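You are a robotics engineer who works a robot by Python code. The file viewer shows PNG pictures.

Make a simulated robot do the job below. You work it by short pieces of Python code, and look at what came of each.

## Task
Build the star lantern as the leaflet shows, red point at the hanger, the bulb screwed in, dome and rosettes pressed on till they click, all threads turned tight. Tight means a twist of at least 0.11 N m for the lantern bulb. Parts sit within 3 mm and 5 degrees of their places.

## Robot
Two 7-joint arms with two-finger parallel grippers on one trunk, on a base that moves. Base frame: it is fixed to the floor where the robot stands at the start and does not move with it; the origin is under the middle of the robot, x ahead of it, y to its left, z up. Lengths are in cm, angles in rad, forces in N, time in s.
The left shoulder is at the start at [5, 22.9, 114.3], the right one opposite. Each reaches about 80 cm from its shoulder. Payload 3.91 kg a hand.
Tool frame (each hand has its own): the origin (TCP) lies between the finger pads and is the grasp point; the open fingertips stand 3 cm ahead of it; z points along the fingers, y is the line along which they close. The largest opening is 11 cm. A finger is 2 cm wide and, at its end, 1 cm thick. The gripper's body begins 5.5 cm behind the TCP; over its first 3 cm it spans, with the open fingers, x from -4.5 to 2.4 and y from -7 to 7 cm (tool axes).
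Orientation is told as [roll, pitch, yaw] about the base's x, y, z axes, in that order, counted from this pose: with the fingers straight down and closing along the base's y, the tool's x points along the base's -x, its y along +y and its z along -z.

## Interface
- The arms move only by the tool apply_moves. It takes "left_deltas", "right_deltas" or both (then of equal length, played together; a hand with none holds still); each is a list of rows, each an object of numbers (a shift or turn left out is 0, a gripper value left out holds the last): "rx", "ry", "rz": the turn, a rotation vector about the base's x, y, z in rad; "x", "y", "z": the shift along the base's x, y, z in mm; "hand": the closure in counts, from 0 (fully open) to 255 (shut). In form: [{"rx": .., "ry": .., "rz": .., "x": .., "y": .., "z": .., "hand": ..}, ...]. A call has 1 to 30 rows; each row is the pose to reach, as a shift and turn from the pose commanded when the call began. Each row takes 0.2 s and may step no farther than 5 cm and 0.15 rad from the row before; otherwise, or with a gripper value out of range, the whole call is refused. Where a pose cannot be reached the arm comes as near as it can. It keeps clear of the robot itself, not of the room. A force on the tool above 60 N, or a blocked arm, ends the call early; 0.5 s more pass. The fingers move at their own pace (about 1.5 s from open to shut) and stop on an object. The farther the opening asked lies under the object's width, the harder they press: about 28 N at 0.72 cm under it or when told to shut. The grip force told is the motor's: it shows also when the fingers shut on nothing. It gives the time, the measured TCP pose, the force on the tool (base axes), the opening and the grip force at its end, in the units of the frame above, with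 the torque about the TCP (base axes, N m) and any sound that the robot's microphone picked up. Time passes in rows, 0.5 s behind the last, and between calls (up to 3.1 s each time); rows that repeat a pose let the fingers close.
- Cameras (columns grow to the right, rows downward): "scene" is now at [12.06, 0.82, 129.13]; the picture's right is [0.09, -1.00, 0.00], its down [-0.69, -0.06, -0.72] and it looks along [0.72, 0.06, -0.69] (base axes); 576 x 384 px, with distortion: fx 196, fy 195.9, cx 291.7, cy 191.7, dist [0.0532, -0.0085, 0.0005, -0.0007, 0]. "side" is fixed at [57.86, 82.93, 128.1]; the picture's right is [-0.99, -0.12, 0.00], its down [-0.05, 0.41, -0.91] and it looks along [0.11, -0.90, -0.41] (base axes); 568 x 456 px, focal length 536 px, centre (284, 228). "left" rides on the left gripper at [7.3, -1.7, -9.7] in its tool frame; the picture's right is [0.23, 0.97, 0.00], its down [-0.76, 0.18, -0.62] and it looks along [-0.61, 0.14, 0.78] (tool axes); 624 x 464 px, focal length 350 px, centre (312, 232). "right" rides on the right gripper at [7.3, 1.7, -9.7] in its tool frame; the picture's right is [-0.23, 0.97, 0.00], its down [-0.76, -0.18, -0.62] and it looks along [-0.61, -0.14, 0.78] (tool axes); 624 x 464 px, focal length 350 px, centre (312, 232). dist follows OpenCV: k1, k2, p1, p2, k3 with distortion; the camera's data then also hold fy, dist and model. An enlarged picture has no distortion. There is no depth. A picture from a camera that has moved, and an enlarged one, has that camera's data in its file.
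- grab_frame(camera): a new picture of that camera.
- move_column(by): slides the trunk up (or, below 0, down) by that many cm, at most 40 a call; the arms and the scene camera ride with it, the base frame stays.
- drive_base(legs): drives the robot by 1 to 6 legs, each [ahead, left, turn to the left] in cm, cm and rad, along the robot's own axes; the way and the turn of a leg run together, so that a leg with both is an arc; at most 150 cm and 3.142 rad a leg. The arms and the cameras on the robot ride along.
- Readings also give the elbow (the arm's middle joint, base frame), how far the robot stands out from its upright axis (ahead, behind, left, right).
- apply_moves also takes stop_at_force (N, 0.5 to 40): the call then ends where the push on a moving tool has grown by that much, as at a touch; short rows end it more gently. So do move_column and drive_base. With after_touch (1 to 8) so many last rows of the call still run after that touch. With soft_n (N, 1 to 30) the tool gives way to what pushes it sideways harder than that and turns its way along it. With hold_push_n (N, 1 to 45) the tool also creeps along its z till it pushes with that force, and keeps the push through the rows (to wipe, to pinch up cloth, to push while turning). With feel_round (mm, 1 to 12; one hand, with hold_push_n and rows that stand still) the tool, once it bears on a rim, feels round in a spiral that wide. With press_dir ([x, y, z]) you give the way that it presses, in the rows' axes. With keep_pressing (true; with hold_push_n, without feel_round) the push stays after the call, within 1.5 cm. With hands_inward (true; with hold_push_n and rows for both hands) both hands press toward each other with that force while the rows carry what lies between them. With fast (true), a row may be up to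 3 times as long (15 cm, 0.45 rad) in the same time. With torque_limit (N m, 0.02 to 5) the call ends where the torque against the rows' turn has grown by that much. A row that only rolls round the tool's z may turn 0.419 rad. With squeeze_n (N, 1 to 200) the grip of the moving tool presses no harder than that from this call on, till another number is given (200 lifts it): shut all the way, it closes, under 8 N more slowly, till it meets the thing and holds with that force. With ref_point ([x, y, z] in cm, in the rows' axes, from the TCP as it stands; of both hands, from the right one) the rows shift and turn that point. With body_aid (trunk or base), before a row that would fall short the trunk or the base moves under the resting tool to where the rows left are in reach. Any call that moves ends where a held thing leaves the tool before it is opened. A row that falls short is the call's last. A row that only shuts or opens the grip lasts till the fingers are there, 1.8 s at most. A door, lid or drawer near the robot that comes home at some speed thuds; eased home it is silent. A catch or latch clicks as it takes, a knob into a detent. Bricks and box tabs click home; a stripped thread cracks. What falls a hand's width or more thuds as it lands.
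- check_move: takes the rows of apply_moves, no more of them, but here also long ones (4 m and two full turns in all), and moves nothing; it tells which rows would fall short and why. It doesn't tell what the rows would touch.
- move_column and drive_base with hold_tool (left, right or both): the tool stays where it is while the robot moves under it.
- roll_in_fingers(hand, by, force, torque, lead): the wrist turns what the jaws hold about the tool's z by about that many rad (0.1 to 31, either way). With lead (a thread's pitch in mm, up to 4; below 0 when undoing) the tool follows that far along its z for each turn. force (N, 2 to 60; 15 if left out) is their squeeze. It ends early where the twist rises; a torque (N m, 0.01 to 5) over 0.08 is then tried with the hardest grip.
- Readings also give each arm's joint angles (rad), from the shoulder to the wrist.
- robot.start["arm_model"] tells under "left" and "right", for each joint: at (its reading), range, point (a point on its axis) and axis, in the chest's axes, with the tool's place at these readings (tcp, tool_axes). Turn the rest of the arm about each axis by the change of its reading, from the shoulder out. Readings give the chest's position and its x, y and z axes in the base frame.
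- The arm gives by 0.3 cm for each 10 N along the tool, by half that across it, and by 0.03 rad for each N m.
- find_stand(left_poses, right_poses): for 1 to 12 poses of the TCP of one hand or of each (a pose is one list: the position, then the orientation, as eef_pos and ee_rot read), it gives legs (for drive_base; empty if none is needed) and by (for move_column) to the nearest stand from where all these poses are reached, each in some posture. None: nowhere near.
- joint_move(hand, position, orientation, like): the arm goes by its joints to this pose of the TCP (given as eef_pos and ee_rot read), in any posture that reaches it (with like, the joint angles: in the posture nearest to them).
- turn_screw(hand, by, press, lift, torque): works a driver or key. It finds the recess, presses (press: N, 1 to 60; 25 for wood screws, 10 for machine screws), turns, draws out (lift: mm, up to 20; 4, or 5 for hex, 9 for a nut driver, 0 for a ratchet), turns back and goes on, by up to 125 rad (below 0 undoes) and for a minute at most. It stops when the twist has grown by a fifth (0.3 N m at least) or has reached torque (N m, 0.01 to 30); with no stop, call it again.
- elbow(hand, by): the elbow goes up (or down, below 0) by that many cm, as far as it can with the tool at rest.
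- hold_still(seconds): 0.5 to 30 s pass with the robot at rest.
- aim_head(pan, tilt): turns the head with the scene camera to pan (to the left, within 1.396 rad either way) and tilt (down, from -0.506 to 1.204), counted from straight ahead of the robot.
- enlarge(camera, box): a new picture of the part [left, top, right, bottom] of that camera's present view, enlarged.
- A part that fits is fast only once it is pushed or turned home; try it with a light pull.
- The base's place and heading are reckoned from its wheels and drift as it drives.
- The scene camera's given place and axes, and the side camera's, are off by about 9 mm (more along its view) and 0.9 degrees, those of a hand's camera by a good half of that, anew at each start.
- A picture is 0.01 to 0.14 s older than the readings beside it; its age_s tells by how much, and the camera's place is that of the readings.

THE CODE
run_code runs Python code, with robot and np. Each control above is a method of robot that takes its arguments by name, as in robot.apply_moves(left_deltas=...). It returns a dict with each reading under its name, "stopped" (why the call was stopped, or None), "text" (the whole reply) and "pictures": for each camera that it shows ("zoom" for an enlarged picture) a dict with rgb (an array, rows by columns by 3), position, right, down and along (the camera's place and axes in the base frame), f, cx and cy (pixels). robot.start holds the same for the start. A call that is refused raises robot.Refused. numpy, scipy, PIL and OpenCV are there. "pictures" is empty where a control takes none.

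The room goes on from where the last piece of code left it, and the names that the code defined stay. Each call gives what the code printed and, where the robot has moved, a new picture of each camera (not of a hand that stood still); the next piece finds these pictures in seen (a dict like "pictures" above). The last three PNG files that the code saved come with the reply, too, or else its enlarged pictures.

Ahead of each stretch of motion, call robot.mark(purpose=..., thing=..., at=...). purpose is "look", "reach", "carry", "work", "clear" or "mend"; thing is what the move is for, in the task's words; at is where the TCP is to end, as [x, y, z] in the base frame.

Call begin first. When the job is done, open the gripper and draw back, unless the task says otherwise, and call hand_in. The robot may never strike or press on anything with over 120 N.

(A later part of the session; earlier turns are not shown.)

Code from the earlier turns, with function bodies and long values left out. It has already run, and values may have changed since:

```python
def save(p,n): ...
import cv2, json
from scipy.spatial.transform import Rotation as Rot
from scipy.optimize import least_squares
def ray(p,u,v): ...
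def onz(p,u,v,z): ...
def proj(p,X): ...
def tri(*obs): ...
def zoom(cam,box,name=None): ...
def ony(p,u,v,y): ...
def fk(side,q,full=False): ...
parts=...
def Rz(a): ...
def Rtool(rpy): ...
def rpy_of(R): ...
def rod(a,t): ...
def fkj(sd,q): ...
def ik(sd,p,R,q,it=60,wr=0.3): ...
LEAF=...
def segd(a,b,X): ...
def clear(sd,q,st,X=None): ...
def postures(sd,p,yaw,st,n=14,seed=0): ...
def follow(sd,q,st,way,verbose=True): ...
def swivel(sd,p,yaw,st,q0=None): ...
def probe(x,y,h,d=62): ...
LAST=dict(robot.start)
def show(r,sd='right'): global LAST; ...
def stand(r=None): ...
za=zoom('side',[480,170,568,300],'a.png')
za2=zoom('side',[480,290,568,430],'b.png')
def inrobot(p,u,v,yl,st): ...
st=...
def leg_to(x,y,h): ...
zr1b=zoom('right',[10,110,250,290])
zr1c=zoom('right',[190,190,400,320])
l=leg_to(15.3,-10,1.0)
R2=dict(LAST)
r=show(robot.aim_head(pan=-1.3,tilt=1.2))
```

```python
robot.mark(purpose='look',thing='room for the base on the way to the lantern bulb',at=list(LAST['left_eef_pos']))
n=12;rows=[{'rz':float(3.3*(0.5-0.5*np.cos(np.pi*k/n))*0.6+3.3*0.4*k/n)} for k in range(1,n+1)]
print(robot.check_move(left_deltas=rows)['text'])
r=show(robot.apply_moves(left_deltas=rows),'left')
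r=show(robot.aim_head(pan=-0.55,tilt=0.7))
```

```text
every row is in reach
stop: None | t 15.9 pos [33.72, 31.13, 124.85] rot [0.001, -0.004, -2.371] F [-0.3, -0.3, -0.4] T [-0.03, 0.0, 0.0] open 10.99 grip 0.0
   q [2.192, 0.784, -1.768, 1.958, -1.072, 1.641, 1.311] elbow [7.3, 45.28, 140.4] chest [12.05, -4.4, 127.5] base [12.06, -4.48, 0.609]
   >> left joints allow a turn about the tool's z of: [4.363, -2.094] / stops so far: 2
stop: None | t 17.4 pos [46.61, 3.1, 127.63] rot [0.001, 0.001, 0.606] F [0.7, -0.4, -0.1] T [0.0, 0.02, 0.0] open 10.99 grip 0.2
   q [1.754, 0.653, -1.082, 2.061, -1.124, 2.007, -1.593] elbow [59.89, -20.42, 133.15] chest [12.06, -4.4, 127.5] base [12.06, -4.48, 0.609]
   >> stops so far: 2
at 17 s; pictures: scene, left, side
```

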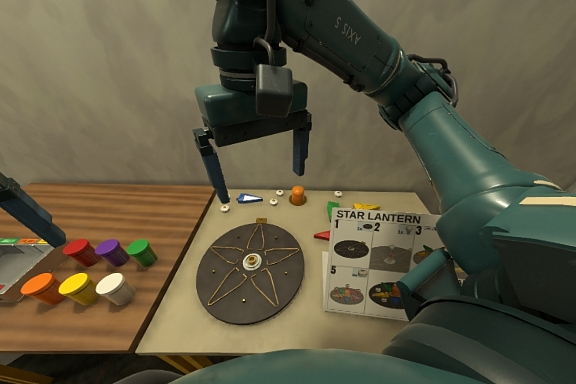

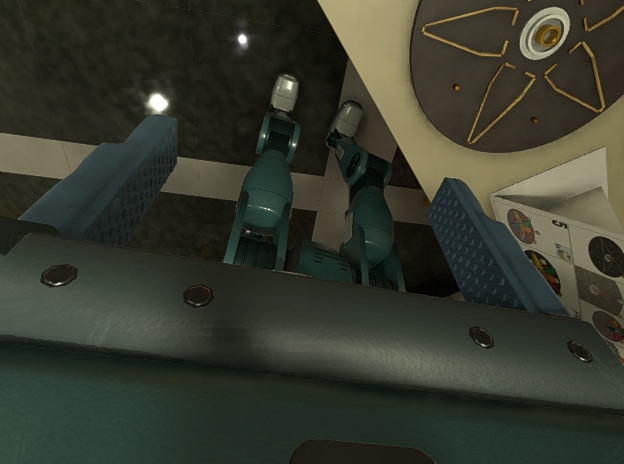

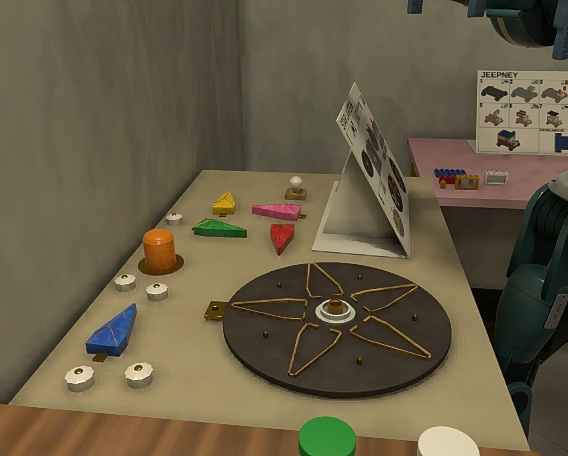

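```python
S3=dict(seen)
zq=zoom('left',[200,50,480,310],'a.png')
zl3=zoom('left',[400,0,624,170])
za=zoom('side',[480,170,568,300]);za2=zoom('side',[480,290,568,430])
def absstand(r):
    if r['legs'] is None: return None
    x,y,h=LAST['robot x, y, heading']
    for a,l,t in r['legs']:
        v=Rz(h+t/2)@np.array([a,l,0]);x+=v[0];y+=v[1];h+=t
    return (round(float(x),1),round(float(y),1),round(float(np.degrees(h))),round(LAST['chest position'][2]+r['by']))
for k,(x,y) in parts.items():
    print(k,'L',absstand(robot.find_stand(left_poses=[[x,y,83.7,0,0,0]])),'| R',absstand(robot.find_stand(right_poses=[[x,y,83.7,0,0,0]])))
for z in (84,95,105,115):
  for x in (80,85,90,95,100):
    print(z,x,absstand(robot.find_stand(right_poses=[[x,-15,z,0,0,0]])))
```

```text
bulb L (14.5, -21.1, -55, 118) | R (12.1, -4.5, 35, 118)
red L (16.4, -10.6, -25, 108) | R (12.1, -4.5, 35, 128)
pink L (12.6, -31.5, -25, 118) | R (12.1, -4.5, 35, 128)
green L (14.5, -21.1, -55, 108) | R (14.5, -21.1, 65, 108)
yellow L (67.8, -84.5, 35, 118) | R (14.5, -21.1, 65, 108)
blue L (13.9, 6.0, -55, 108) | R (18.2, -0.2, 95, 88)
dome L (14.5, -21.1, -55, 108) | R (16.4, -10.6, 95, 108)
r1 L None | R (16.4, -10.6, 95, 108)
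r2 L (13.9, 6.0, -55, 108) | R (13.9, 6.0, 65, 108)
r3 L (13.9, 6.0, -55, 108) | R (13.9, 6.0, 95, 108)
r4 L (13.9, 6.0, -55, 108) | R (13.9, 6.0, 95, 108)
r5 L (67.8, -84.5, 5, 118) | R (14.5, -21.1, 65, 108)
84 80 (16.4, -10.6, 35, 108)
84 85 (12.1, -4.5, 65, 108)
84 90 (20.6, -16.8, 95, 88)
84 95 (20.6, -16.8, 95, 88)
84 100 None
95 80 (16.4, -10.6, 35, 118)
95 85 (12.1, -4.5, 65, 118)
95 90 (12.1, -4.5, 65, 118)
95 95 (16.4, -10.6, 95, 118)
95 100 None
105 80 (16.4, -10.6, 35, 118)
105 85 (12.1, -4.5, 65, 118)
105 90 (12.1, -4.5, 65, 118)
105 95 (16.4, -10.6, 95, 118)
105 100 None
115 80 (12.1, -4.5, 35, 128)
115 85 (14.5, -21.1, 95, 128)
115 90 (14.5, -21.1, 95, 128)
115 95 (67.8, -84.5, 125, 118)
115 100 (67.8, -84.5, 125, 118)
at 17 s; pictures: scene, side, a.png
```

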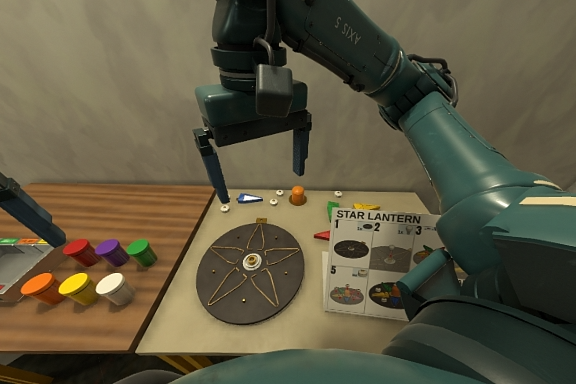

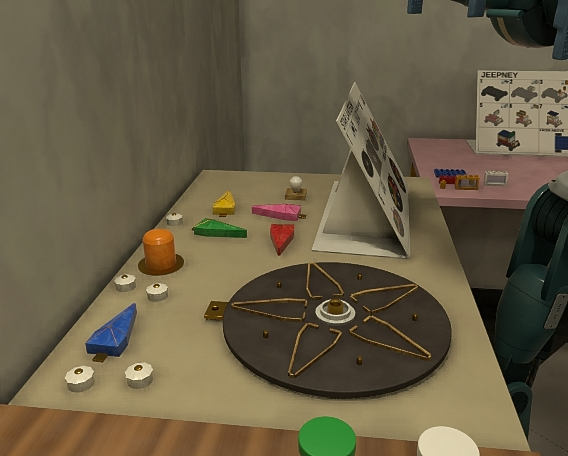

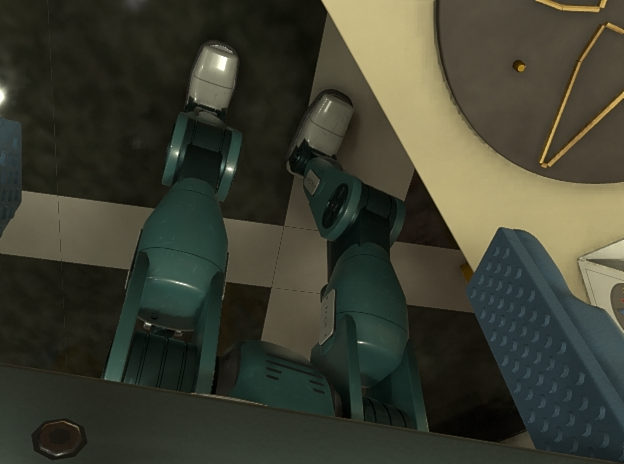

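```python
st=stand()
q=follow('left',np.array(R2['left_joint angles']),st,[0.606,('end',[33.72,31.13,124.85],3.906)])
print('right knee inner cap',*tri((zq,335,207),(za2,410,380)))
print('label',*tri((zq,328,315),(za2,520,70)))
for st in [stand(),(14,-30,np.radians(88),127.4),(12,-20,np.radians(65),127.4)]:
    print('STAND',st,'shoulder',Rz(st[2])@np.array([5,-22.9,0])+[st[0],st[1],st[3]])
    for nm,p,y in [('bulb',(70.3,-41.7,86),-0.6),('red',(70.7,-17,84),-1.54),('pink',(72,-29.5,84),-0.2),('green',(85,-19,84),-0.4),('yellow',(85.8,-32.5,84),-1.6),('sock',(58.6,12.1,88),0.5),('YB',(46.6,12.1,85),0.5)]:
        o=swivel('right',p,y,st)
        if not o: print(nm,'none');continue
        for a in (o[len(o)//3],o[2*len(o)//3],o[-1]): print('  ',nm,np.round(a[1],2),{k:round(float(v),1) for k,v in a[2].items()},np.round(a[3]))
```

```text
[ 1.69  1.53 -2.55  1.27 -1.24  0.77 -2.34] {'up': 15.7, 'fore': 2.3, 'hand': 7.7, 'body': 6.9, 'cam': 4.4} [ 49. -44. 126.]
   red [ 0.29  0.97 -0.53  1.45 -2.14  1.36 -0.8 ] {'up': 4.3, 'fore': -4.6, 'hand': 6.6, 'body': 2.1, 'cam': 10.0} [ 49. -37. 110.]
   red [ 1.    1.16 -1.61  1.45 -1.75  0.99 -0.64] {'up': 8.1, 'fore': 0.7, 'hand': 6.6, 'body': 2.1, 'cam': 10.0} [ 55. -36. 120.]
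   red [ 1.6   1.01 -2.51  1.45 -1.39  0.67 -0.64] {'up': 14.1, 'fore': 3.0, 'hand': 6.6, 'body': 2.1, 'cam': 10.0} [ 58. -31. 126.]
   pink [ 0.02  1.14 -0.31  1.35 -1.95  1.22 -2.41] {'up': 7.8, 'fore': -3.0, 'hand': 8.7, 'body': 9.3, 'cam': 2.9} [ 47. -42. 114.]
   pink [ 0.82  1.35 -1.5   1.35 -1.58  0.9  -2.34] {'up': 10.8, 'fore': 1.3, 'hand': 8.7, 'body': 9.3, 'cam': 2.9} [ 52. -41. 122.]
   pink [ 1.58  1.26 -2.5   1.35 -1.29  0.68 -2.38] {'up': 14.0, 'fore': 3.2, 'hand': 8.7, 'body': 9.3, 'cam': 2.9} [ 55. -38. 126.]
   green [ 0.97  0.64 -0.84  0.3  -2.04  1.22 -2.57] {'up': 2.3, 'fore': 1.0, 'hand': 20.6, 'body': 20.2, 'cam': 15.6} [ 57. -22. 114.]
   green [ 1.11  0.68 -1.72  0.31 -1.25  1.1  -2.56] {'up': 3.9, 'fore': 2.7, 'hand': 20.6, 'body': 20.2, 'cam': 15.6} [ 58. -22. 116.]
   green [ 1.22  0.63 -2.49  0.3  -0.51  1.02 -2.64] {'up': 5.1, 'fore': 3.7, 'hand': 20.6, 'body': 20.2, 'cam': 15.6} [ 59. -21. 117.]
yellow none
   sock [ 0.86  0.46 -1.18  1.45 -2.19  1.53 -2.16] {'up': 0.7, 'fore': 0.5, 'hand': 18.5, 'body': 16.1, 'cam': 18.2} [ 54. -18. 110.]
   sock [ 1.34  0.48 -1.9   1.45 -1.74  1.12 -1.98] {'up': 8.3, 'fore': 5.8, 'hand': 18.5, 'body': 16.1, 'cam': 18.2} [ 59. -15. 120.]
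   sock [ 1.71  0.2  -2.55  1.45 -1.19  0.67 -2.04] {'up': 18.5, 'fore': 13.2, 'hand': 18.5, 'body': 16.1, 'cam': 18.2} [ 57.  -7. 130.]
   YB [ 0.76  0.41 -1.33  1.68 -2.31  1.53 -1.84] {'up': 1.3, 'fore': 1.8, 'hand': 18.7, 'body': 14.8, 'cam': 21.2} [ 52. -17. 107.]
   YB [ 1.29  0.36 -2.01  1.68 -1.93  1.09 -1.56] {'up': 6.7, 'fore': 6.0, 'hand': 18.7, 'body': 14.8, 'cam': 21.2} [ 58. -12. 119.]
   YB [ 1.66  0.05 -2.54  1.68 -1.57  0.6  -1.45] {'up': 18.7, 'fore': 15.7, 'hand': 18.7, 'body': 14.8, 'cam': 21.2} [ 55.  -3. 129.]
STAND (14, -30, np.float64(1.53588974175501), 127.4) shoulder [ 37.061 -25.802 127.4  ]
   bulb [ 1.2   2.3  -2.53  1.71 -1.21  0.34 -1.99] {'up': 19.6, 'fore': 5.9, 'hand': 7.7, 'body': 6.9, 'cam': 4.4} [ 60. -46. 133.]
   bulb [ 1.02  2.14 -2.56  1.71 -0.59  0.18 -2.47] {'up': 19.9, 'fore': 6.3, 'hand': 7.7, 'body': 6.9, 'cam': 4.4} [ 63. -41. 134.]
   bulb [ 0.94  2.08 -2.56  1.71 -0.06  0.15 -2.94] {'up': 19.9, 'fore': 6.5, 'hand': 7.7, 'body': 6.9, 'cam': 4.4} [ 64. -39. 134.]
   red [ 1.13  1.8  -2.16  1.74 -1.66  0.55 -0.11] {'up': 16.1, 'fore': 5.4, 'hand': 6.6, 'body': 2.1, 'cam': 10.0} [ 67. -32. 129.]
   red [-0.48  1.82 -0.89  1.74 -1.25  0.19 -0.23] {'up': 18.5, 'fore': 5.3, 'hand': 6.6, 'body': 2.1, 'cam': 10.0} [ 68. -23. 132.]
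   red [-0.87  1.94 -0.67  1.74  0.    0.07 -1.35] {'up': 18.9, 'fore': 5.1, 'hand': 6.6, 'body': 2.1, 'cam': 10.0} [ 67. -18. 133.]
   pink [ 1.33  2.1  -2.43  1.72 -1.59  0.49 -1.83] {'up': 16.7, 'fore': 6.5, 'hand': 8.7, 'body': 9.3, 'cam': 2.9} [ 64. -41. 129.]
   pink [ 0.63  1.86 -2.11  1.72 -0.94  0.14 -2.19] {'up': 18.6, 'fore': 7.2, 'hand': 8.7, 'body': 9.3, 'cam': 2.9} [ 67. -32. 133.]
   pink [ 0.32  1.82 -1.89  1.72 -0.11  0.09 -2.95] {'up': 18.7, 'fore': 7.2, 'hand': 8.7, 'body': 9.3, 'cam': 2.9} [ 67. -29. 133.]
   green [ 0.65  1.61 -1.87  1.09 -0.65  0.62 -2.24] {'up': 14.6, 'fore': 13.6, 'hand': 20.6, 'body': 20.2, 'cam': 15.6} [ 68. -27. 127.]
   green [-0.31  1.62 -0.98  1.09 -0.53  0.59 -2.3 ] {'up': 14.8, 'fore': 13.7, 'hand': 20.6, 'body': 20.2, 'cam': 15.6} [ 68. -26. 127.]
   green [-1.14  1.73 -0.38  1.09 -0.09  0.55 -2.55] {'up': 15.3, 'fore': 13.6, 'hand': 20.6, 'body': 20.2, 'cam': 15.6} [ 68. -22. 128.]
   yellow [ 2.5   2.48 -1.97  1.04 -2.3   1.44 -1.24] {'up': -3.6, 'fore': -3.9, 'hand': 22.3, 'body': 17.7, 'cam': 25.7} [ 57. -40. 108.]
   yellow [ 2.13  2.3  -2.31  1.04 -1.75  1.14 -1.09] {'up': 3.9, 'fore': 4.2, 'hand': 22.3, 'body': 17.7, 'cam': 25.7} [ 61. -43. 116.]
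   yellow [ 1.83  2.1  -2.55  1.04 -1.26  0.86 -1.11] {'up': 10.6, 'fore': 10.2, 'hand': 22.3, 'body': 17.7, 'cam': 25.7} [ 64. -40. 122.]
   sock [ 0.42  0.95 -0.54  1.46 -2.12  1.48 -1.9 ] {'up': -0.7, 'fore': -1.5, 'hand': 18.5, 'body': 16.1, 'cam': 18.2} [ 62. -18. 111.]
   sock [ 1.12  1.15 -1.62  1.46 -1.72  1.1  -1.75] {'up': 9.6, 'fore': 6.6, 'hand': 18.5, 'body': 16.1, 'cam': 18.2} [ 65. -14. 121.]
   sock [ 1.71  0.99 -2.51  1.46 -1.34  0.77 -1.77] {'up': 16.1, 'fore': 11.8, 'hand': 18.5, 'body': 16.1, 'cam': 18.2} [ 63.  -9. 128.]
   YB [ 0.51  0.83 -0.81  1.59 -2.21  1.45 -1.57] {'up': -3.1, 'fore': -2.6, 'hand': 18.7, 'body': 14.8, 'cam': 21.2} [ 59. -15. 109.]
   YB [ 1.17  0.95 -1.78  1.59 -1.85  1.05 -1.37] {'up': 7.5, 'fore': 6.7, 'hand': 18.7, 'body': 14.8, 'cam': 21.2} [ 62.  -9. 119.]
   YB [ 1.65  0.73 -2.54  1.59 -1.5   0.66 -1.31] {'up': 16.8, 'fore': 14.7, 'hand': 18.7, 'body': 14.8, 'cam': 21.2} [ 58.  -3. 128.]
STAND (12, -20, np.float64(1.1344640137963142), 127.4) shoulder [ 34.868 -25.146 127.4  ]
   bulb [ 1.46  2.14 -2.34  1.61 -1.53  0.71 -1.97] {'up': 15.9, 'fore': 3.7, 'hand': 7.7, 'body': 6.9, 'cam': 4.4} [ 53. -51. 128.]
   bulb [ 0.63  1.88 -1.99  1.61 -0.81  0.3  -2.32] {'up': 19.9, 'fore': 5.8, 'hand': 7.7, 'body': 6.9, 'cam': 4.4} [ 60. -43. 133.]
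   bulb [-0.01  1.84 -1.57  1.61  0.02  0.23 -2.99] {'up': 20.0, 'fore': 6.2, 'hand': 7.7, 'body': 6.9, 'cam': 4.4} [ 62. -38. 134.]
   red [-0.56  1.33 -0.05  1.66 -1.88  0.99 -0.35] {'up': 8.0, 'fore': 3.2, 'hand': 6.6, 'body': 2.1, 'cam': 10.0} [ 61. -40. 120.]
   red [ 0.54  1.53 -1.35  1.66 -1.72  0.76 -0.28] {'up': 13.0, 'fore': 4.5, 'hand': 6.6, 'body': 2.1, 'cam': 10.0} [ 64. -36. 125.]
   red [ 1.61  1.51 -2.48  1.66 -1.67  0.71 -0.27] {'up': 13.9, 'fore': 4.6, 'hand': 6.6, 'body': 2.1, 'cam': 10.0} [ 64. -35. 126.]
   pink [ 0.79  1.73 -1.85  1.64 -1.46  0.51 -1.98] {'up': 16.5, 'fore': 5.9, 'hand': 8.7, 'body': 9.3, 'cam': 2.9} [ 62. -40. 129.]
   pink [-0.37  1.77 -0.9   1.64 -1.14  0.31 -2.12] {'up': 18.2, 'fore': 6.5, 'hand': 8.7, 'body': 9.3, 'cam': 2.9} [ 64. -36. 131.]
   pink [-0.92  1.95 -0.6   1.64 -0.11  0.16 -2.96] {'up': 18.8, 'fore': 6.8, 'hand': 8.7, 'body': 9.3, 'cam': 2.9} [ 65. -29. 132.]
   green [ 0.1   1.14 -0.27  0.95 -1.84  1.2  -2.1 ] {'up': 2.6, 'fore': 3.0, 'hand': 20.6, 'body': 20.2, 'cam': 15.6} [ 62. -34. 114.]
   green [ 0.77  1.33 -1.48  0.95 -1.27  0.91 -2.1 ] {'up': 9.5, 'fore': 9.3, 'hand': 20.6, 'body': 20.2, 'cam': 15.6} [ 65. -32. 121.]
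   green [ 1.42  1.25 -2.49  0.95 -0.8   0.74 -2.24] {'up': 12.5, 'fore': 11.4, 'hand': 20.6, 'body': 20.2, 'cam': 15.6} [ 66. -28. 124.]
   yellow [-0.42  1.32 -0.15  0.87 -1.37  0.98 -1.2 ] {'up': 7.4, 'fore': 7.0, 'hand': 22.3, 'body': 17.7, 'cam': 25.7} [ 61. -39. 119.]
   yellow [ 0.43  1.47 -1.43  0.87 -0.85  0.8  -1.32] {'up': 11.3, 'fore': 10.4, 'hand': 22.3, 'body': 17.7, 'cam': 25.7} [ 64. -36. 123.]
   yellow [ 1.29  1.43 -2.52  0.87 -0.53  0.73 -1.44] {'up': 12.5, 'fore': 11.5, 'hand': 22.3, 'body': 17.7, 'cam': 25.7} [ 65. -34. 124.]
   sock [ 0.69  0.69 -0.84  1.43 -2.21  1.54 -2.01] {'up': -2.9, 'fore': -2.4, 'hand': 18.5, 'body': 16.1, 'cam': 18.2} [ 59. -18. 109.]
   sock [ 1.28  0.81 -1.79  1.43 -1.73  1.12 -1.83] {'up': 8.6, 'fore': 5.9, 'hand': 18.5, 'body': 16.1, 'cam': 18.2} [ 63. -14. 120.]
   sock [ 1.7   0.59 -2.53  1.43 -1.25  0.72 -1.87] {'up': 16.9, 'fore': 12.3, 'hand': 18.5, 'body': 16.1, 'cam': 18.2} [ 61.  -8. 129.]
   YB [ 0.67  0.59 -1.06  1.59 -2.28  1.51 -1.68] {'up': -2.2, 'fore': -1.7, 'hand': 18.7, 'body': 14.8, 'cam': 21.2} [ 57. -16. 107.]
   YB [ 1.25  0.64 -1.89  1.59 -1.87  1.08 -1.44] {'up': 6.5, 'fore': 5.8, 'hand': 18.7, 'body': 14.8, 'cam': 21.2} [ 61. -10. 119.]
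   YB [ 1.63  0.4  -2.5   1.59 -1.51  0.66 -1.37] {'up': 16.9, 'fore': 14.5, 'hand': 18.7, 'body': 14.8, 'cam': 21.2} [ 57.  -3. 128.]
at 17 s; pictures: none, as the robot has not moved
```

```python
st=stand()
q=follow('left',np.array(R2['left_joint angles']),st,[0.606,('end',[33.72,31.13,124.85],3.906)])
print('right knee inner cap',*tri((zq,335,207),(za2,410,380)))
print('label',*tri((zq,328,315),(za2,520,70)))
print(robot.check_move(right_deltas=[{'x':100,'y':-300,'z':-100,'rz':-0.6},{'x':237,'y':-448,'z':-415,'rz':-1.2}]))
st=(10.4,-20,np.radians(70),127.4)
print('shoulder',Rz(st[2])@np.array([5,-22.9,0])+[st[0],st[1],st[3]])
q=follow('right',np.array(LAST['right_joint angles']),st,[st[2],('a',[60,-10,122],0.3),('b',[72,-30,112],-0.3),('c',[72,-41,98],-0.6),('bulb',[70.3,-41.7,86],-0.6),('up',[73,-38,94],-0.6),('d',[73,-5,94],0),('sock',[58.6,12.1,88],0.5)])
```

```text
end      [ 1.93  0.79 -1.45  1.96 -1.19  1.81  1.39] elb [  9.  47. 136.] clr (47.4, 'body') err 0.01
right knee inner cap [22.236 -4.888 51.977] [0.69, 0.69]
label [18.615 -7.034 72.907] [0.03, 0.03]
{'stopped': None, 'text': 'every row is in reach', 'every row is in reach': '', 'pictures': {}}
shoulder [ 33.629 -23.134 127.4  ]
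a        [ 1.24  1.8  -0.79  2.15 -1.24  1.9  -1.78] elb [ 61. -38. 131.] clr (16.2, 'up') err 0.03
b        [ 1.31  2.34 -1.4   1.88 -1.4   1.5  -2.07] elb [ 49. -49. 133.] clr (13.4, 'cam') err 0.00
c        [ 1.46  2.43 -1.91  1.69 -1.53  1.15 -2.08] elb [ 47. -51. 129.] clr (4.9, 'cam') err 0.00
bulb     [ 1.69  2.35 -2.32  1.53 -1.64  0.9  -2.09] elb [ 48. -50. 124.] clr (1.6, 'fore') err 0.00
up       [ 1.54  2.32 -2.04  1.64 -1.59  1.08 -2.  ] elb [ 49. -50. 127.] clr (2.9, 'fore') err 0.00
d        [ 1.61  1.51 -2.08  1.59 -1.58  1.1  -1.84] elb [ 64. -30. 127.] clr (1.4, 'cam') err 0.00
sock     [ 1.46  0.91 -2.08  1.48 -1.59  0.97 -1.83] elb [ 63. -12. 124.] clr (6.7, 'cam') err 0.00
at 17 s; pictures: scene, side
```

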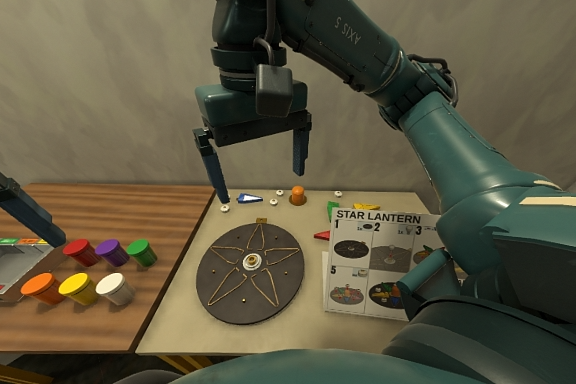

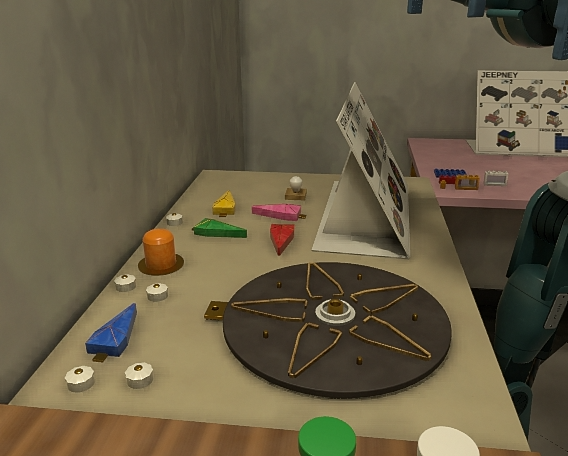

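```python
robot.mark(purpose='reach',thing='lantern bulb',at=[70.3,-41.7,86])
l=leg_to(10.4,-16.5,1.1);print(l)
r=show(robot.drive_base(legs=[l]))
```

```text
[-10.26, -6.71, 0.491]
stop: None | t 19.4 pos [36.92, 6.93, 127.56] rot [0.002, 0.0, 1.113] F [-0.4, 0.3, -0.3] T [0.0, -0.01, 0.01] open 10.99 grip 0.1
   q [1.754, 0.653, -1.082, 2.061, -1.124, 2.007, -1.593] elbow [59.74, -7.18, 132.9] chest [10.5, -16.39, 127.49] base [10.58, -16.23, 1.115]
   >> stops so far: 2
at 19 s; pictures: scene, right, left, side
```

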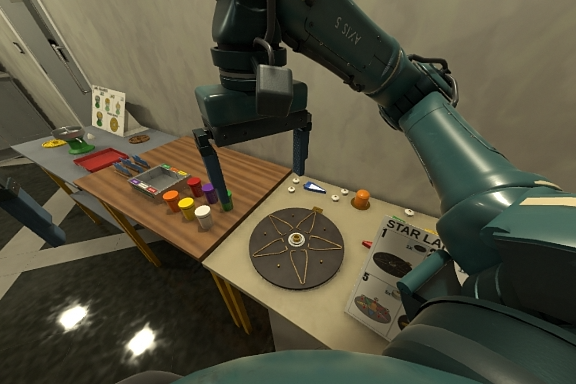

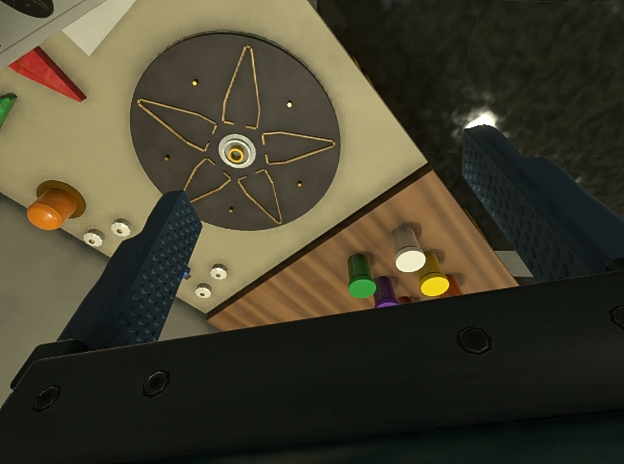

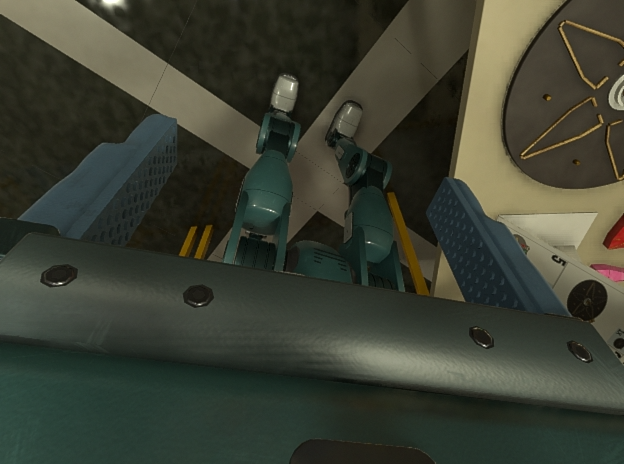

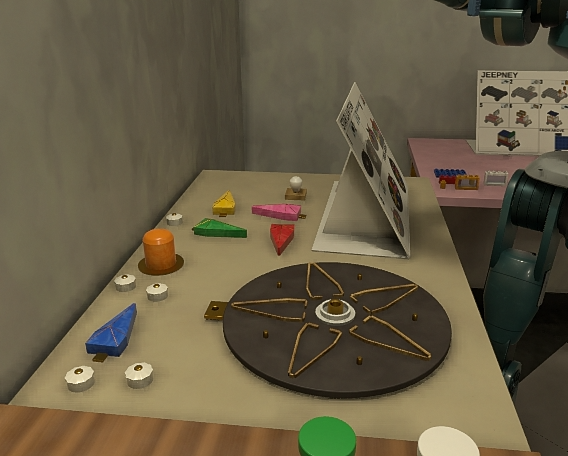

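```python
S4=dict(seen)
zr4=zoom('right',[115,20,355,240])
from scipy.spatial import ConvexHull
CAL=np.zeros(6)
def cal(p,c=None):
    c=CAL if c is None else c
    M=np.stack([p['right'],p['down'],p['along']],1);M=Rot.from_matrix(M).as_matrix();M2=M@Rot.from_rotvec(c[3:6]).as_matrix()
    q=dict(p);q['position']=np.array(p['position'])+M@c[:3];q['right'],q['down'],q['along']=M2.T;return q
def contour(score,thr,up=3,minlen=20,step=3):
    b=cv2.resize(score.astype(np.float32),None,fx=up,fy=up,interpolation=cv2.INTER_LINEAR)>thr
    pts=[]
    for m in (b,):
        cs,_=cv2.findContours(m.astype(np.uint8),cv2.RETR_LIST,cv2.CHAIN_APPROX_NONE)
        pts+=[c_[::step*up,0,:] for c_ in cs if len(c_)>minlen*up]
    P=(np.vstack(pts)+0.5)/up
    h,w=score.shape;return P[(P[:,0]>2)&(P[:,1]>2)&(P[:,0]<w-2)&(P[:,1]<h-2)]
def hull2(uv):
    i=cv2.convexHull(uv.astype(np.float32),returnPoints=False)[:,0];H=uv[i]
    if np.sum(H[:,0]*np.roll(H[:,1],-1)-H[:,1]*np.roll(H[:,0],-1))<0:H=H[::-1]
    return H
def sdist(p,shapes,P):
    out=np.full(len(P),1e3)
    for V in shapes:
        H=hull2(proj(p,V));E=np.roll(H,-1,0)-H;L=np.linalg.norm(E,axis=1);ok=L>1e-6;N=np.stack([E[ok,1],-E[ok,0]],1)/L[ok,None]
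        out=np.minimum(out,(P@N.T-np.sum(H[ok]*N,1)).max(1))
    return out
def overlay(p,shapes,name,P=None,k=2,col=(0,255,255)):
    im=cv2.resize(np.ascontiguousarray(p['rgb']),None,fx=k,fy=k,interpolation=cv2.INTER_CUBIC)
    for V in shapes:
        H=hull2(proj(p,V));cv2.polylines(im,[np.round((H*k-0.5)*16).astype(np.int32)],True,col,1,cv2.LINE_AA,4)
    if P is not None:
        for u,v in P: cv2.circle(im,(int(u*k),int(v*k)),1,(255,0,255),-1)
    save(im,name)
def rail(a,b,w,h):
    a=np.array(a,float);b=np.array(b,float);d=(b-a)/np.linalg.norm(b-a);n=np.array([-d[1],d[0]])*w/2
    return np.array([[*(e+s_*n),z] for e in (a,b) for s_ in (1,-1) for z in (0,h)])
def cyl(x,y,prof,n=20,ph=0):
    t=np.arange(n)*2*np.pi/n+ph;return np.vstack([np.stack([x+r*np.cos(t),y+r*np.sin(t),np.full(n,z)],1) for r,z in prof])
G=np.array([4.4,2.1,7.0,2.4,16.0,0.38,0.3,0.3,0.8,11.9,0.38,0.9])  # r0,w0,r1,w1,r2,w2,railw,railh,gap,pegR,pegr,pegh
def lantern(pose,g=None):
    g=G if g is None else g;r0,w0,r1,w1,r2,w2,w,h,gap,pR,pr,ph=g;one=[rail((r2,-w2*.8),(r2,w2*.8),w,h)]
    for s_ in (1,-1): one+=[rail((r0,s_*gap),(r0,s_*(w0-w/2)),w,h),rail((r0+w/2,s_*w0),(r1,s_*w1),w,h),rail((r1,s_*w1),(r2-w/2,s_*w2),w,h)]
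    one.append(cyl(pR*np.cos(np.pi/5),pR*np.sin(np.pi/5),[(pr,0),(pr,ph-0.25),(pr*0.68,ph)],12))
    return [V@Rz(pose[3]+k*2*np.pi/5).T+pose[:3] for k in range(5) for V in one]
def brass(p):
    a=cv2.GaussianBlur(p['rgb'].astype(np.float32),(0,0),0.6);return a
def lantern_pts(p,pose,thr=0.27):
    a=brass(p);sc=(a[...,0]-a[...,2])/(a[...,0]+a[...,2]+10)
    return sc
sc=lantern_pts(zr4,None);save(np.clip(sc*400,0,255).astype(np.uint8),'b.png')
print(onz(S4['right'],236,156,83.8))
overlay(zr4,lantern(np.array([59,12.8,81.9,0.02])),'a.png')
```

```text
[58.682 13.481 83.8  ]
at 19 s; pictures: b.png, a.png
```

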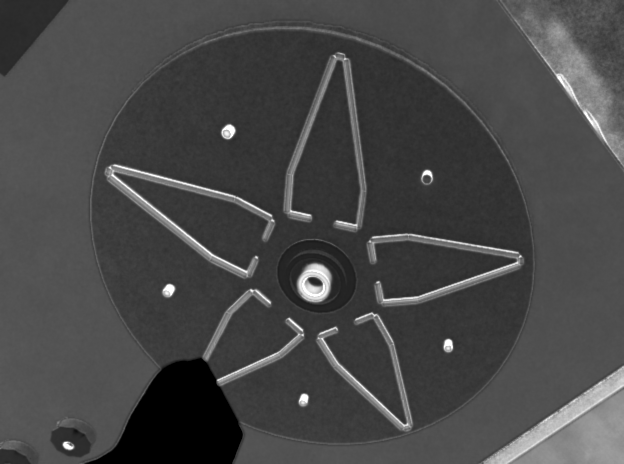

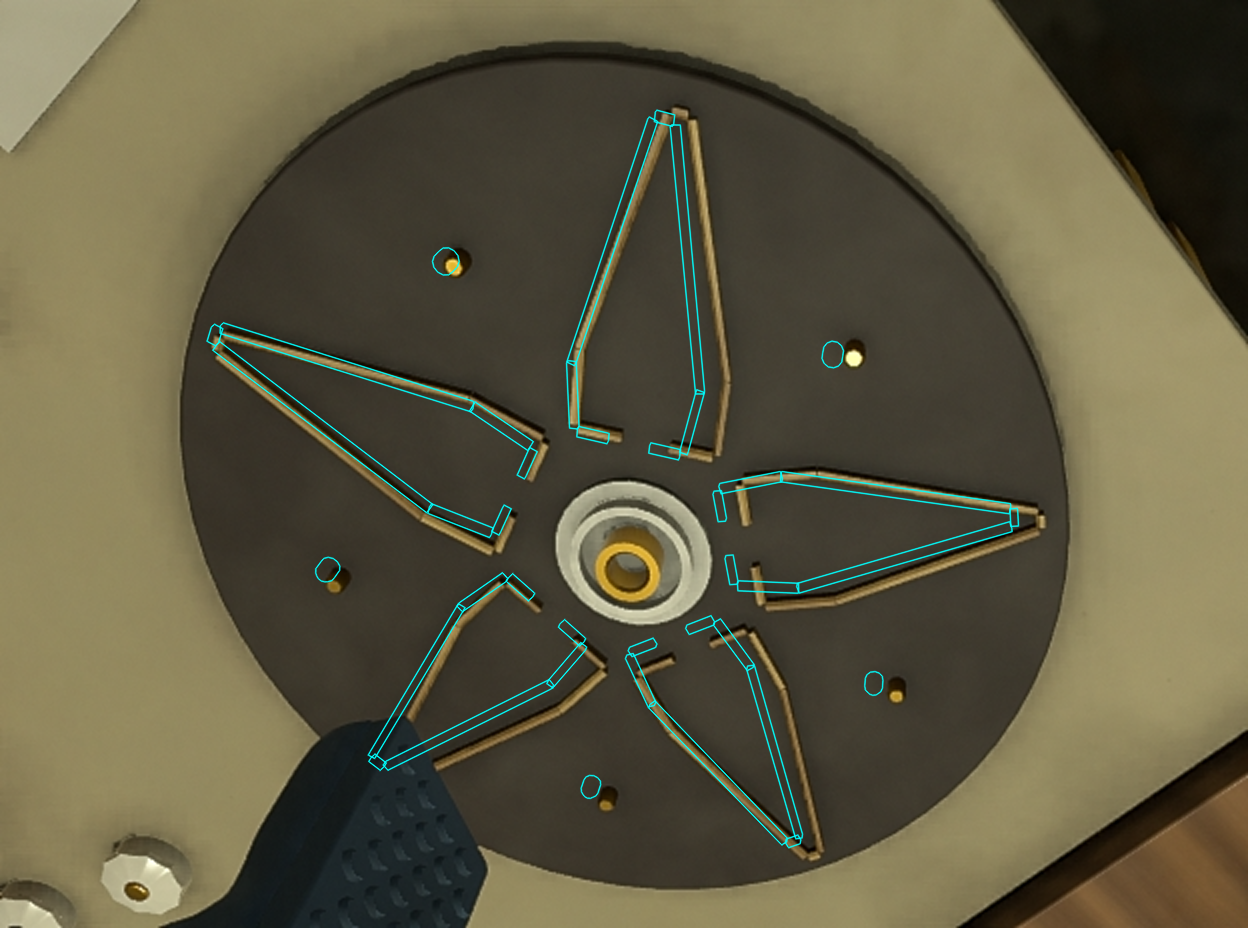

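```python
from scipy.interpolate import PchipInterpolator
def pose(sd='right'): return np.array(LAST[sd+'_eef_pos'],float),Rtool(LAST[sd+'_ee_rot'])
def mkrows(way,sd='right',hand=None,hand0=None,vmax=3.6,wmax=0.12,nmin=3,tail=0):
    # way: list of (position, yaw or rotation matrix); smooth path with eased ends
    p0,Ra=pose(sd);K=[np.zeros(6)]
    for p,o in way:
        R=Ra if o is None else (Rtool([0,0,o]) if np.isscalar(o) else np.array(o))
        rv=Rot.from_matrix(R@Ra.T).as_rotvec();n=np.linalg.norm(rv)
        if n>1e-6:
            alt=rv*(1-2*np.pi/n)
            if np.linalg.norm(alt-K[-1][3:])<np.linalg.norm(rv-K[-1][3:]):rv=alt
        K.append(np.r_[np.array(p,float)-p0,rv])
    K=np.array(K);d=np.diff(K,axis=0);L=np.maximum(np.linalg.norm(d[:,:3],axis=1)/vmax,np.linalg.norm(d[:,3:],axis=1)/wmax)+1e-6;S=np.r_[0,np.cumsum(L)]
    f=PchipInterpolator(S/S[-1],K,axis=0);n=max(nmin,int(np.ceil(S[-1]*1.12)))
    while True:
        t=np.arange(n+1)/n;u=t-0.12*np.sin(2*np.pi*t)/(2*np.pi)*2-0.12*np.sin(4*np.pi*t)/(4*np.pi);Q=f(u);dd=np.diff(Q,axis=0)
        if np.linalg.norm(dd[:,:3],axis=1).max()<4.8 and np.linalg.norm(dd[:,3:],axis=1).max()<0.146:break
        n+=1
    rows=[dict(x=float(q[0]*10),y=float(q[1]*10),z=float(q[2]*10),rx=float(q[3]),ry=float(q[4]),rz=float(q[5])) for q in Q[1:]]
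    if hand is not None:
        for r_ in rows:r_['hand']=int(hand)
    return rows+[dict(rows[-1]) for _ in range(tail)]
def counts(w): return int(round(255*(1-w/11.0)))
def simrows(rows,sd='right'):
    st=stand();Rb=Rz(st[2]);o=np.array([st[0],st[1],st[3]]);q=np.array(LAST[sd+'_joint angles']);t,Rt,_,_=fkj(sd,q);p0=Rb@t+o;Ra=Rb@Rt;mc=(99,'');me=0
    for r_ in rows:
        p=p0+np.array([r_.get(k,0) for k in 'xyz'])/10;R=Rot.from_rotvec([r_.get(k,0) for k in ('rx','ry','rz')]).as_matrix()@Ra
        q,e=ik(sd,Rb.T@(p-o),Rb.T@R,q,it=25);c,P=clear(sd,q,st);kk=min(c,key=c.get);mc=min(mc,(round(float(c[kk]),1),kk));me=max(me,e)
    print('sim:',len(rows),'rows q',np.round(q,2),'elbow',np.round(P[3]),'min clr',mc,'err %.2f'%me);return mc[0],me
def go(way,sd='right',hand=None,minclr=1.0,vmax=3.6,wmax=0.12,nmin=3,tail=0,**kw):
    rows=mkrows(way,sd,hand,vmax=vmax,wmax=wmax,nmin=nmin,tail=tail);assert len(rows)<=30,len(rows)
    c,e=simrows(rows,sd);assert c>=minclr,'too near the leaflet'
    t=robot.check_move(**{sd+'_deltas':rows})['text'];assert t.startswith('every row is in reach'),t
    r=show(robot.apply_moves(**{sd+'_deltas':rows},**kw),sd)
    print('   clr',{k:round(float(v),1) for k,v in clear(sd,np.array(LAST[sd+'_joint angles']),stand())[0].items()});return r
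LEAF=LEAF+[0.3,1.3,0]
robot.mark(purpose='reach',thing='lantern bulb',at=[70.5,-40.5,86])
r=go([([55,7,105],0.55)])
V1=robot.grab_frame(camera='right')['pictures']['right']
```

```text
sim: 9 rows q [ 1.25  1.15 -1.3   2.   -1.7   1.6  -1.75] elbow [ 64. -22. 123.] min clr (10.2, 'body') err 0.00
stop: None | t 21.7 pos [55.1, 6.76, 104.9] rot [-0.003, 0.004, 0.552] F [-0.4, -0.8, -0.3] T [-0.02, -0.01, 0.03] open 10.99 grip 0.0
   q [1.435, 1.166, -1.527, 1.995, -1.649, 1.522, -1.752] elbow [63.94, -21.78, 125.6] chest [10.35, -16.43, 127.59] base [10.58, -16.27, 1.115]
   >> right joints allow a turn about the tool's z of: [4.712, -1.222] / stops so far: 2
   clr {'up': 13.8, 'fore': 13.4, 'hand': 14.2, 'body': 10.1, 'cam': 18.0}
at 22 s; pictures: scene, right, side
```

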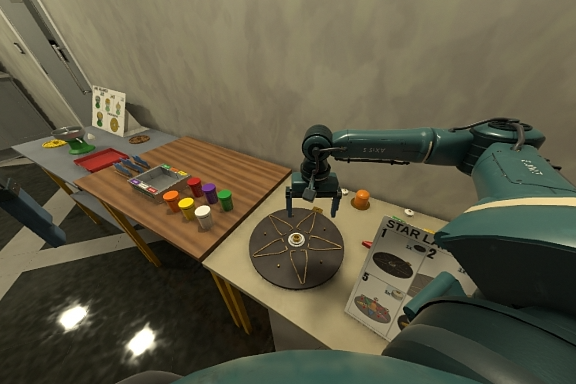

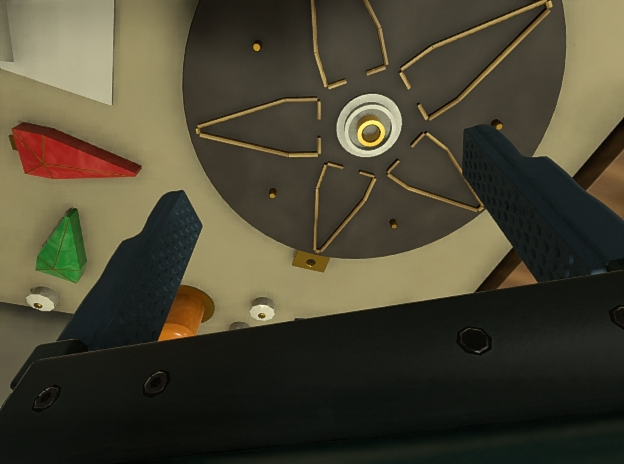

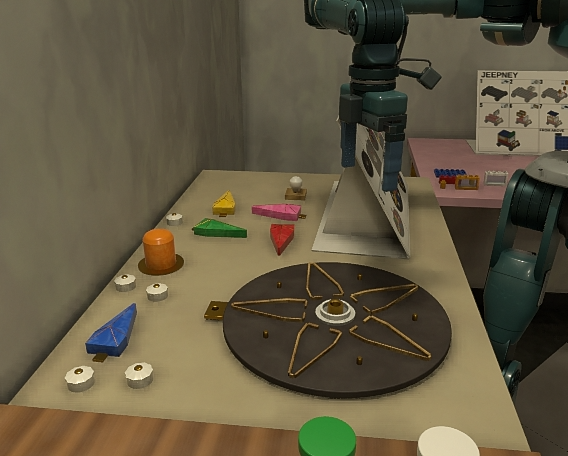

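```python
V1a=zoom('right',[185,0,465,265]);V1b=zoom('right',[300,0,580,230]);V1s=zoom('right',[318,88,422,166],'b.png');V1p=zoom('right',[0,110,200,320],'c.png')
# mask of the gripper in the right picture (fingers wide open)
def gripmask(p,P,polys):
    u=(P[:,0]-p['cx'])/p['f']*349.6+312;v=(P[:,1]-p['cy'])/p['f']*349.6+232;keep=np.ones(len(P),bool)
    for pl in polys:
        keep&=np.array([cv2.pointPolygonTest(np.array(pl,np.float32),(float(a),float(b)),True)<-3 for a,b in zip(u,v)])
    return keep
BODY=[(0,375),(35,345),(70,340),(624,255),(624,464),(0,464)]
def lpts(p,pose,g=None,c=None,step=3):
    a=brass(p);sc=(a[...,0]-a[...,2])/(a[...,0]+a[...,2]+10);q=cal(p,c)
    h,w=sc.shape;U,V=np.meshgrid(np.arange(w)+.5,np.arange(h)+.5)
    D=q['along']+((U-q['cx'])/q['f'])[...,None]*q['right']+((V-q['cy'])/q['f'])[...,None]*q['down'];X=q['position']+D*((pose[2]-q['position'][2])/D[...,2])[...,None]
    rr=np.hypot(X[...,0]-pose[0],X[...,1]-pose[1]);fing=cv2.dilate((sc<0.0).astype(np.uint8),np.ones((9,9)))>0
    bg=np.median(sc[(rr<15)&(rr>4)&~fing]);P=contour(sc,bg+0.11,step=step);iu,iv=P[:,0].astype(int),P[:,1].astype(int)
    k=(rr[iv,iu]>3.9)&(rr[iv,iu]<16.0)&~fing[iv,iu];P=P[k];return P[gripmask(p,P,[BODY])]
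def fitlan(ps,pose,g=None,c=None,six=False):
    pose=np.array(pose,float)
    for fs in (6,1.0):
        Ps=[lpts(p,pose,g,c) for p in ps];qs=[cal(p,c) for p in ps]
        def f(x):
            sh=lantern(x,g);return np.concatenate([sdist(q,sh,P) for q,P in zip(qs,Ps)])
        s_=least_squares(f,pose,loss='cauchy',f_scale=fs,x_scale=[1,1,1,.1],max_nfev=30);pose=s_.x
    return pose,float(np.median(np.abs(s_.fun))),Ps
L4,e,P4=fitlan([zr4],[58.7,13.5,81.9,0.02]);print(L4,e)
L1,e,P1=fitlan([V1a,V1b],[58.7,13.5,81.9,0.02]);print(L1,e)
def f(x):
    g=x[:12].copy();c=x[12:18];sh=lantern(x[18:22],g)
    return np.concatenate([sdist(cal(zr4,c),sh,P4[0]),sdist(cal(V1a,c),sh,P1[0]),sdist(cal(V1b,c),sh,P1[1]),c[:3]/0.4*.7,c[3:]/0.008*.7])
s_=least_squares(f,np.r_[G,CAL,L1],loss='soft_l1',f_scale=0.7,x_scale=np.r_[np.ones(15),[.03]*3,1,1,1,.1],max_nfev=25)
print(s_.x[:12],s_.x[12:18],s_.x[18:],np.median(np.abs(s_.fun)))
G=s_.x[:12];CAL=s_.x[12:18];LAN=s_.x[18:22]
overlay(cal(V1a),lantern(LAN),'a.png')
```

```text
[56.517 12.392 86.575  0.033] 1.5275027816316822
[57.629 12.663 84.784  0.03 ] 2.037920998936883
[ 4.774  2.712  7.838  2.703 16.768  0.307  0.376  0.517  0.926 14.709  2.458  2.512] [-0.431  0.063  0.054  0.006  0.006  0.001] [58.476 13.19  81.894  0.032] 0.41936361216851736
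at 22 s; pictures: b.png, c.png, a.png
```

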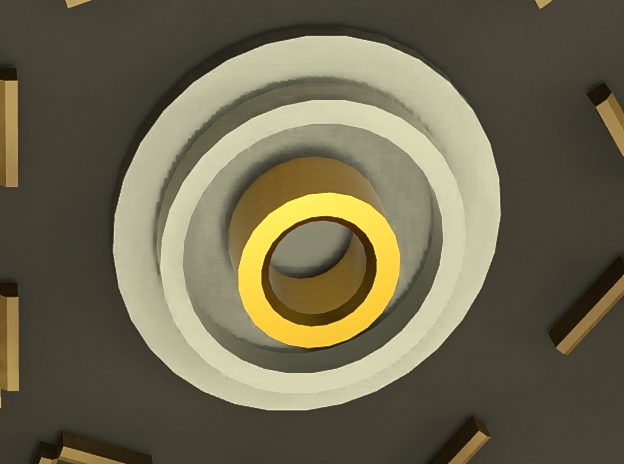

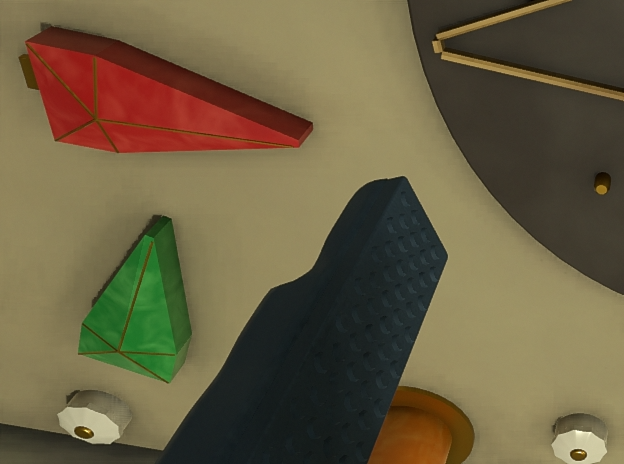

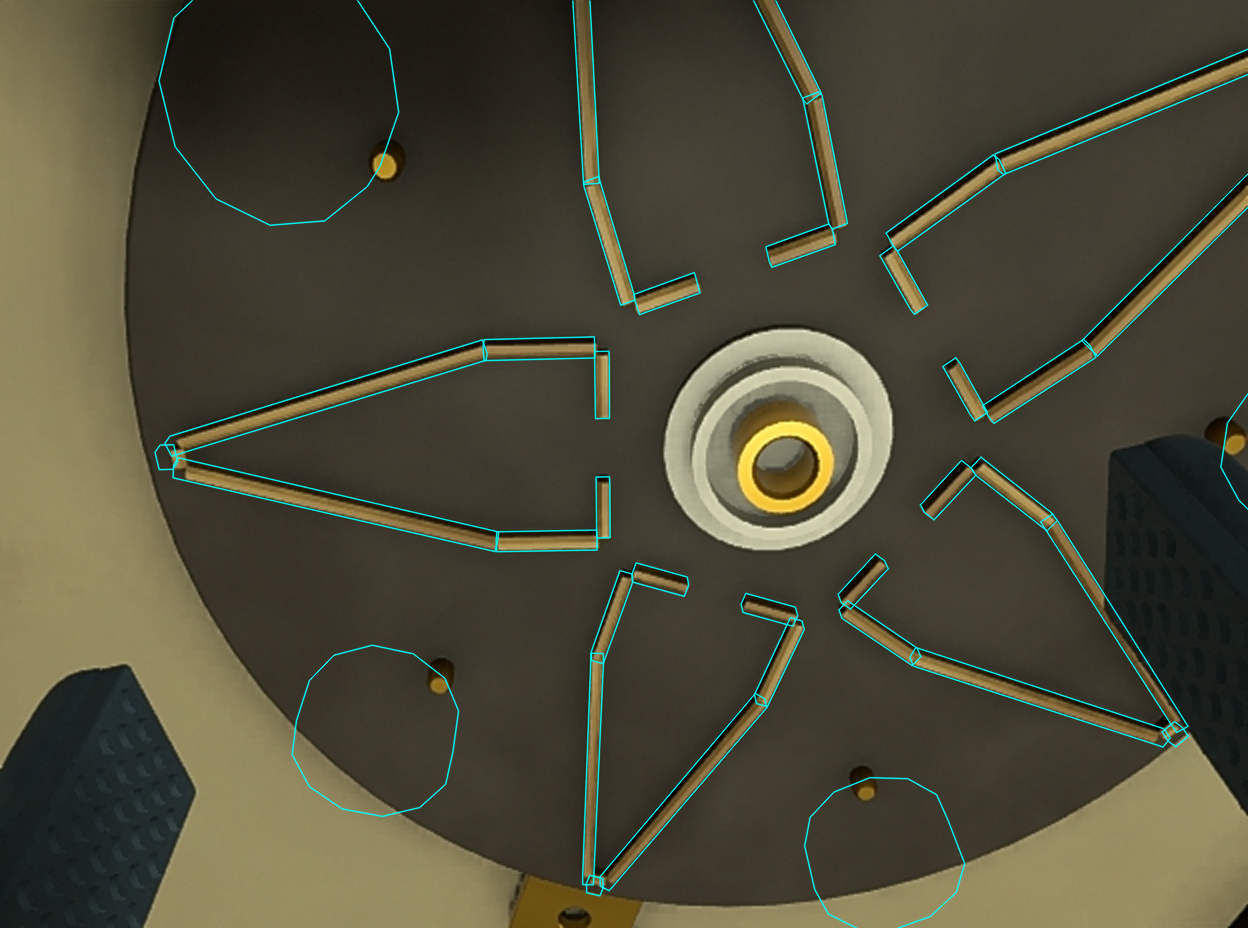

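```python
G[9:12]=[12.0,0.38,0.9];G[4]=16.45;G[5]=0.45
def lantern(pose,g=None):
    g=G if g is None else g;r0,w0,r1,w1,r2,w2,w,h,gap,pR,pr,ph=g;r2=pR*16.45/12.0;one=[rail((r2,-0.28),(r2,0.28),w,h)]
    for s_ in (1,-1): one+=[rail((r0,s_*gap),(r0,s_*(w0-w/2)),w,h),rail((r0+w/2,s_*w0),(r1,s_*w1),w,h),rail((r1,s_*w1),(r2-w/2,s_*w2),w,h)]
    one.append(cyl(pR*np.cos(np.pi/5),pR*np.sin(np.pi/5),[(pr,0),(pr,ph-0.25),(pr*0.68,ph)],12))
    return [V@Rz(pose[3]+k*2*np.pi/5).T+pose[:3] for k in range(5) for V in one]
LV=[zr4,V1a,V1b]
def bundle(views,nf=20):
    global G,CAL,LAN
    Ps=[lpts(p,LAN,step=5) for p in views]
    def f(x):
        c=x[12:18];sh=lantern(x[18:22],x[:12])
        return np.concatenate([sdist(cal(p,c),sh,P) for p,P in zip(views,Ps)]+[c[:3]/0.3*3,c[3:]/0.006*3,(x[9:12]-[12,.38,.9])*5])
    s_=least_squares(f,np.r_[G,CAL,LAN],loss='soft_l1',f_scale=1.0,x_scale=np.r_[np.ones(15),[.03]*3,1,1,1,.1],max_nfev=nf)
    G=s_.x[:12];CAL=s_.x[12:18];LAN=s_.x[18:22];print('G',G,'CAL',np.round(CAL,4).tolist(),'LAN',LAN,np.median(np.abs(s_.fun)))
bundle(LV)
overlay(cal(V1a),lantern(LAN),'a.png')
PG=np.array([2.4,2.8,11.1,0.15,1.9,3.1,2.8]) # half width, parallel length, length, tip half width, side height, apex height, apex x
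def point_local(g=None):
    w,a,L,t,h,H,ax=PG if g is None else g
    o=[(0,w),(0,-w),(a,-w),(L,-t),(L,t),(a,w)]
    return np.array([[x,y,z] for z in (0,h) for x,y in o]+[[ax,0,H]])
def point_at(x,g=None): return point_local(g)@Rz(x[3]).T+x[:3]
def colscore(p,col):
    a=cv2.GaussianBlur(p['rgb'].astype(np.float32),(0,0),0.6);R_,G_,B_=a[...,0],a[...,1],a[...,2];t=R_+G_+B_+15
    return {'red':((R_-G_)/t,0.16),'pink':((R_-G_)/t,0.12),'green':((G_-R_)/t,0.16),'yellow':((G_-B_)/t,0.25),'blue':((B_-R_)/t,0.05),'orange':((R_-G_)/t,0.15)}[col]
def near(q,shapes,P,d): return P[np.abs(sdist(q,shapes,P))<d]
TZ=80.5
for nm,tip,base in [('red',(299,146),(41,91)),('green',(151,236),(125,368))]:
    a=onz(cal(V1p),*tip,TZ+1.9);b=onz(cal(V1p),*base,TZ+1.9);print(nm,a,b,np.linalg.norm(a-b),np.arctan2(*(a-b)[1::-1]))
print('r5',onz(cal(V1p),84,432,TZ+2.1),'r2',onz(cal(V1p),579,456,TZ+2.1))
print('leaflet foot corner',onz(cal(V1),113,105,TZ+0.3))
q=cal(V1s)
for z in (83.4,83.8,84.2): print('socket top',onz(q,319,270,z))
print('sock outer',np.linalg.norm(onz(q,238,275,83.8)-onz(q,400,265,83.8)),'chamfer',np.linalg.norm(onz(q,262,275,83.8)-onz(q,377,266,83.8)),'hole',np.linalg.norm(onz(q,269,272,83.6)-onz(q,366,263,83.6)))
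```

```text
G [ 4.784  2.72   7.86   2.708 17.501  0.336  0.373  0.532  0.928 12.185  0.424  1.008] CAL [-0.3247, 0.0646, 0.0501, 0.0057, 0.0064, -0.0] LAN [58.48  13.301 81.82   0.033] 0.3775290500972801
red [71.    -7.661 82.4  ] [ 71.795 -18.715  82.4  ] 11.082329262975078 1.6426108512110043
green [ 78.9   -14.724  82.4  ] [ 89.772 -17.002  82.4  ] 11.108201520748691 2.935086972466925
r5 [ 96.574 -19.929  82.6  ] r2 [88.875 10.258 82.6  ]
leaflet foot corner [ 64.765 -10.462  80.8  ]
socket top [58.549 13.391 83.4  ]
socket top [58.416 13.271 83.8  ]
socket top [58.283 13.152 84.2  ]
sock outer 2.493033435437846 chamfer 1.7690433696691361 hole 1.5001657678549931
at 22 s; pictures: a.png
```

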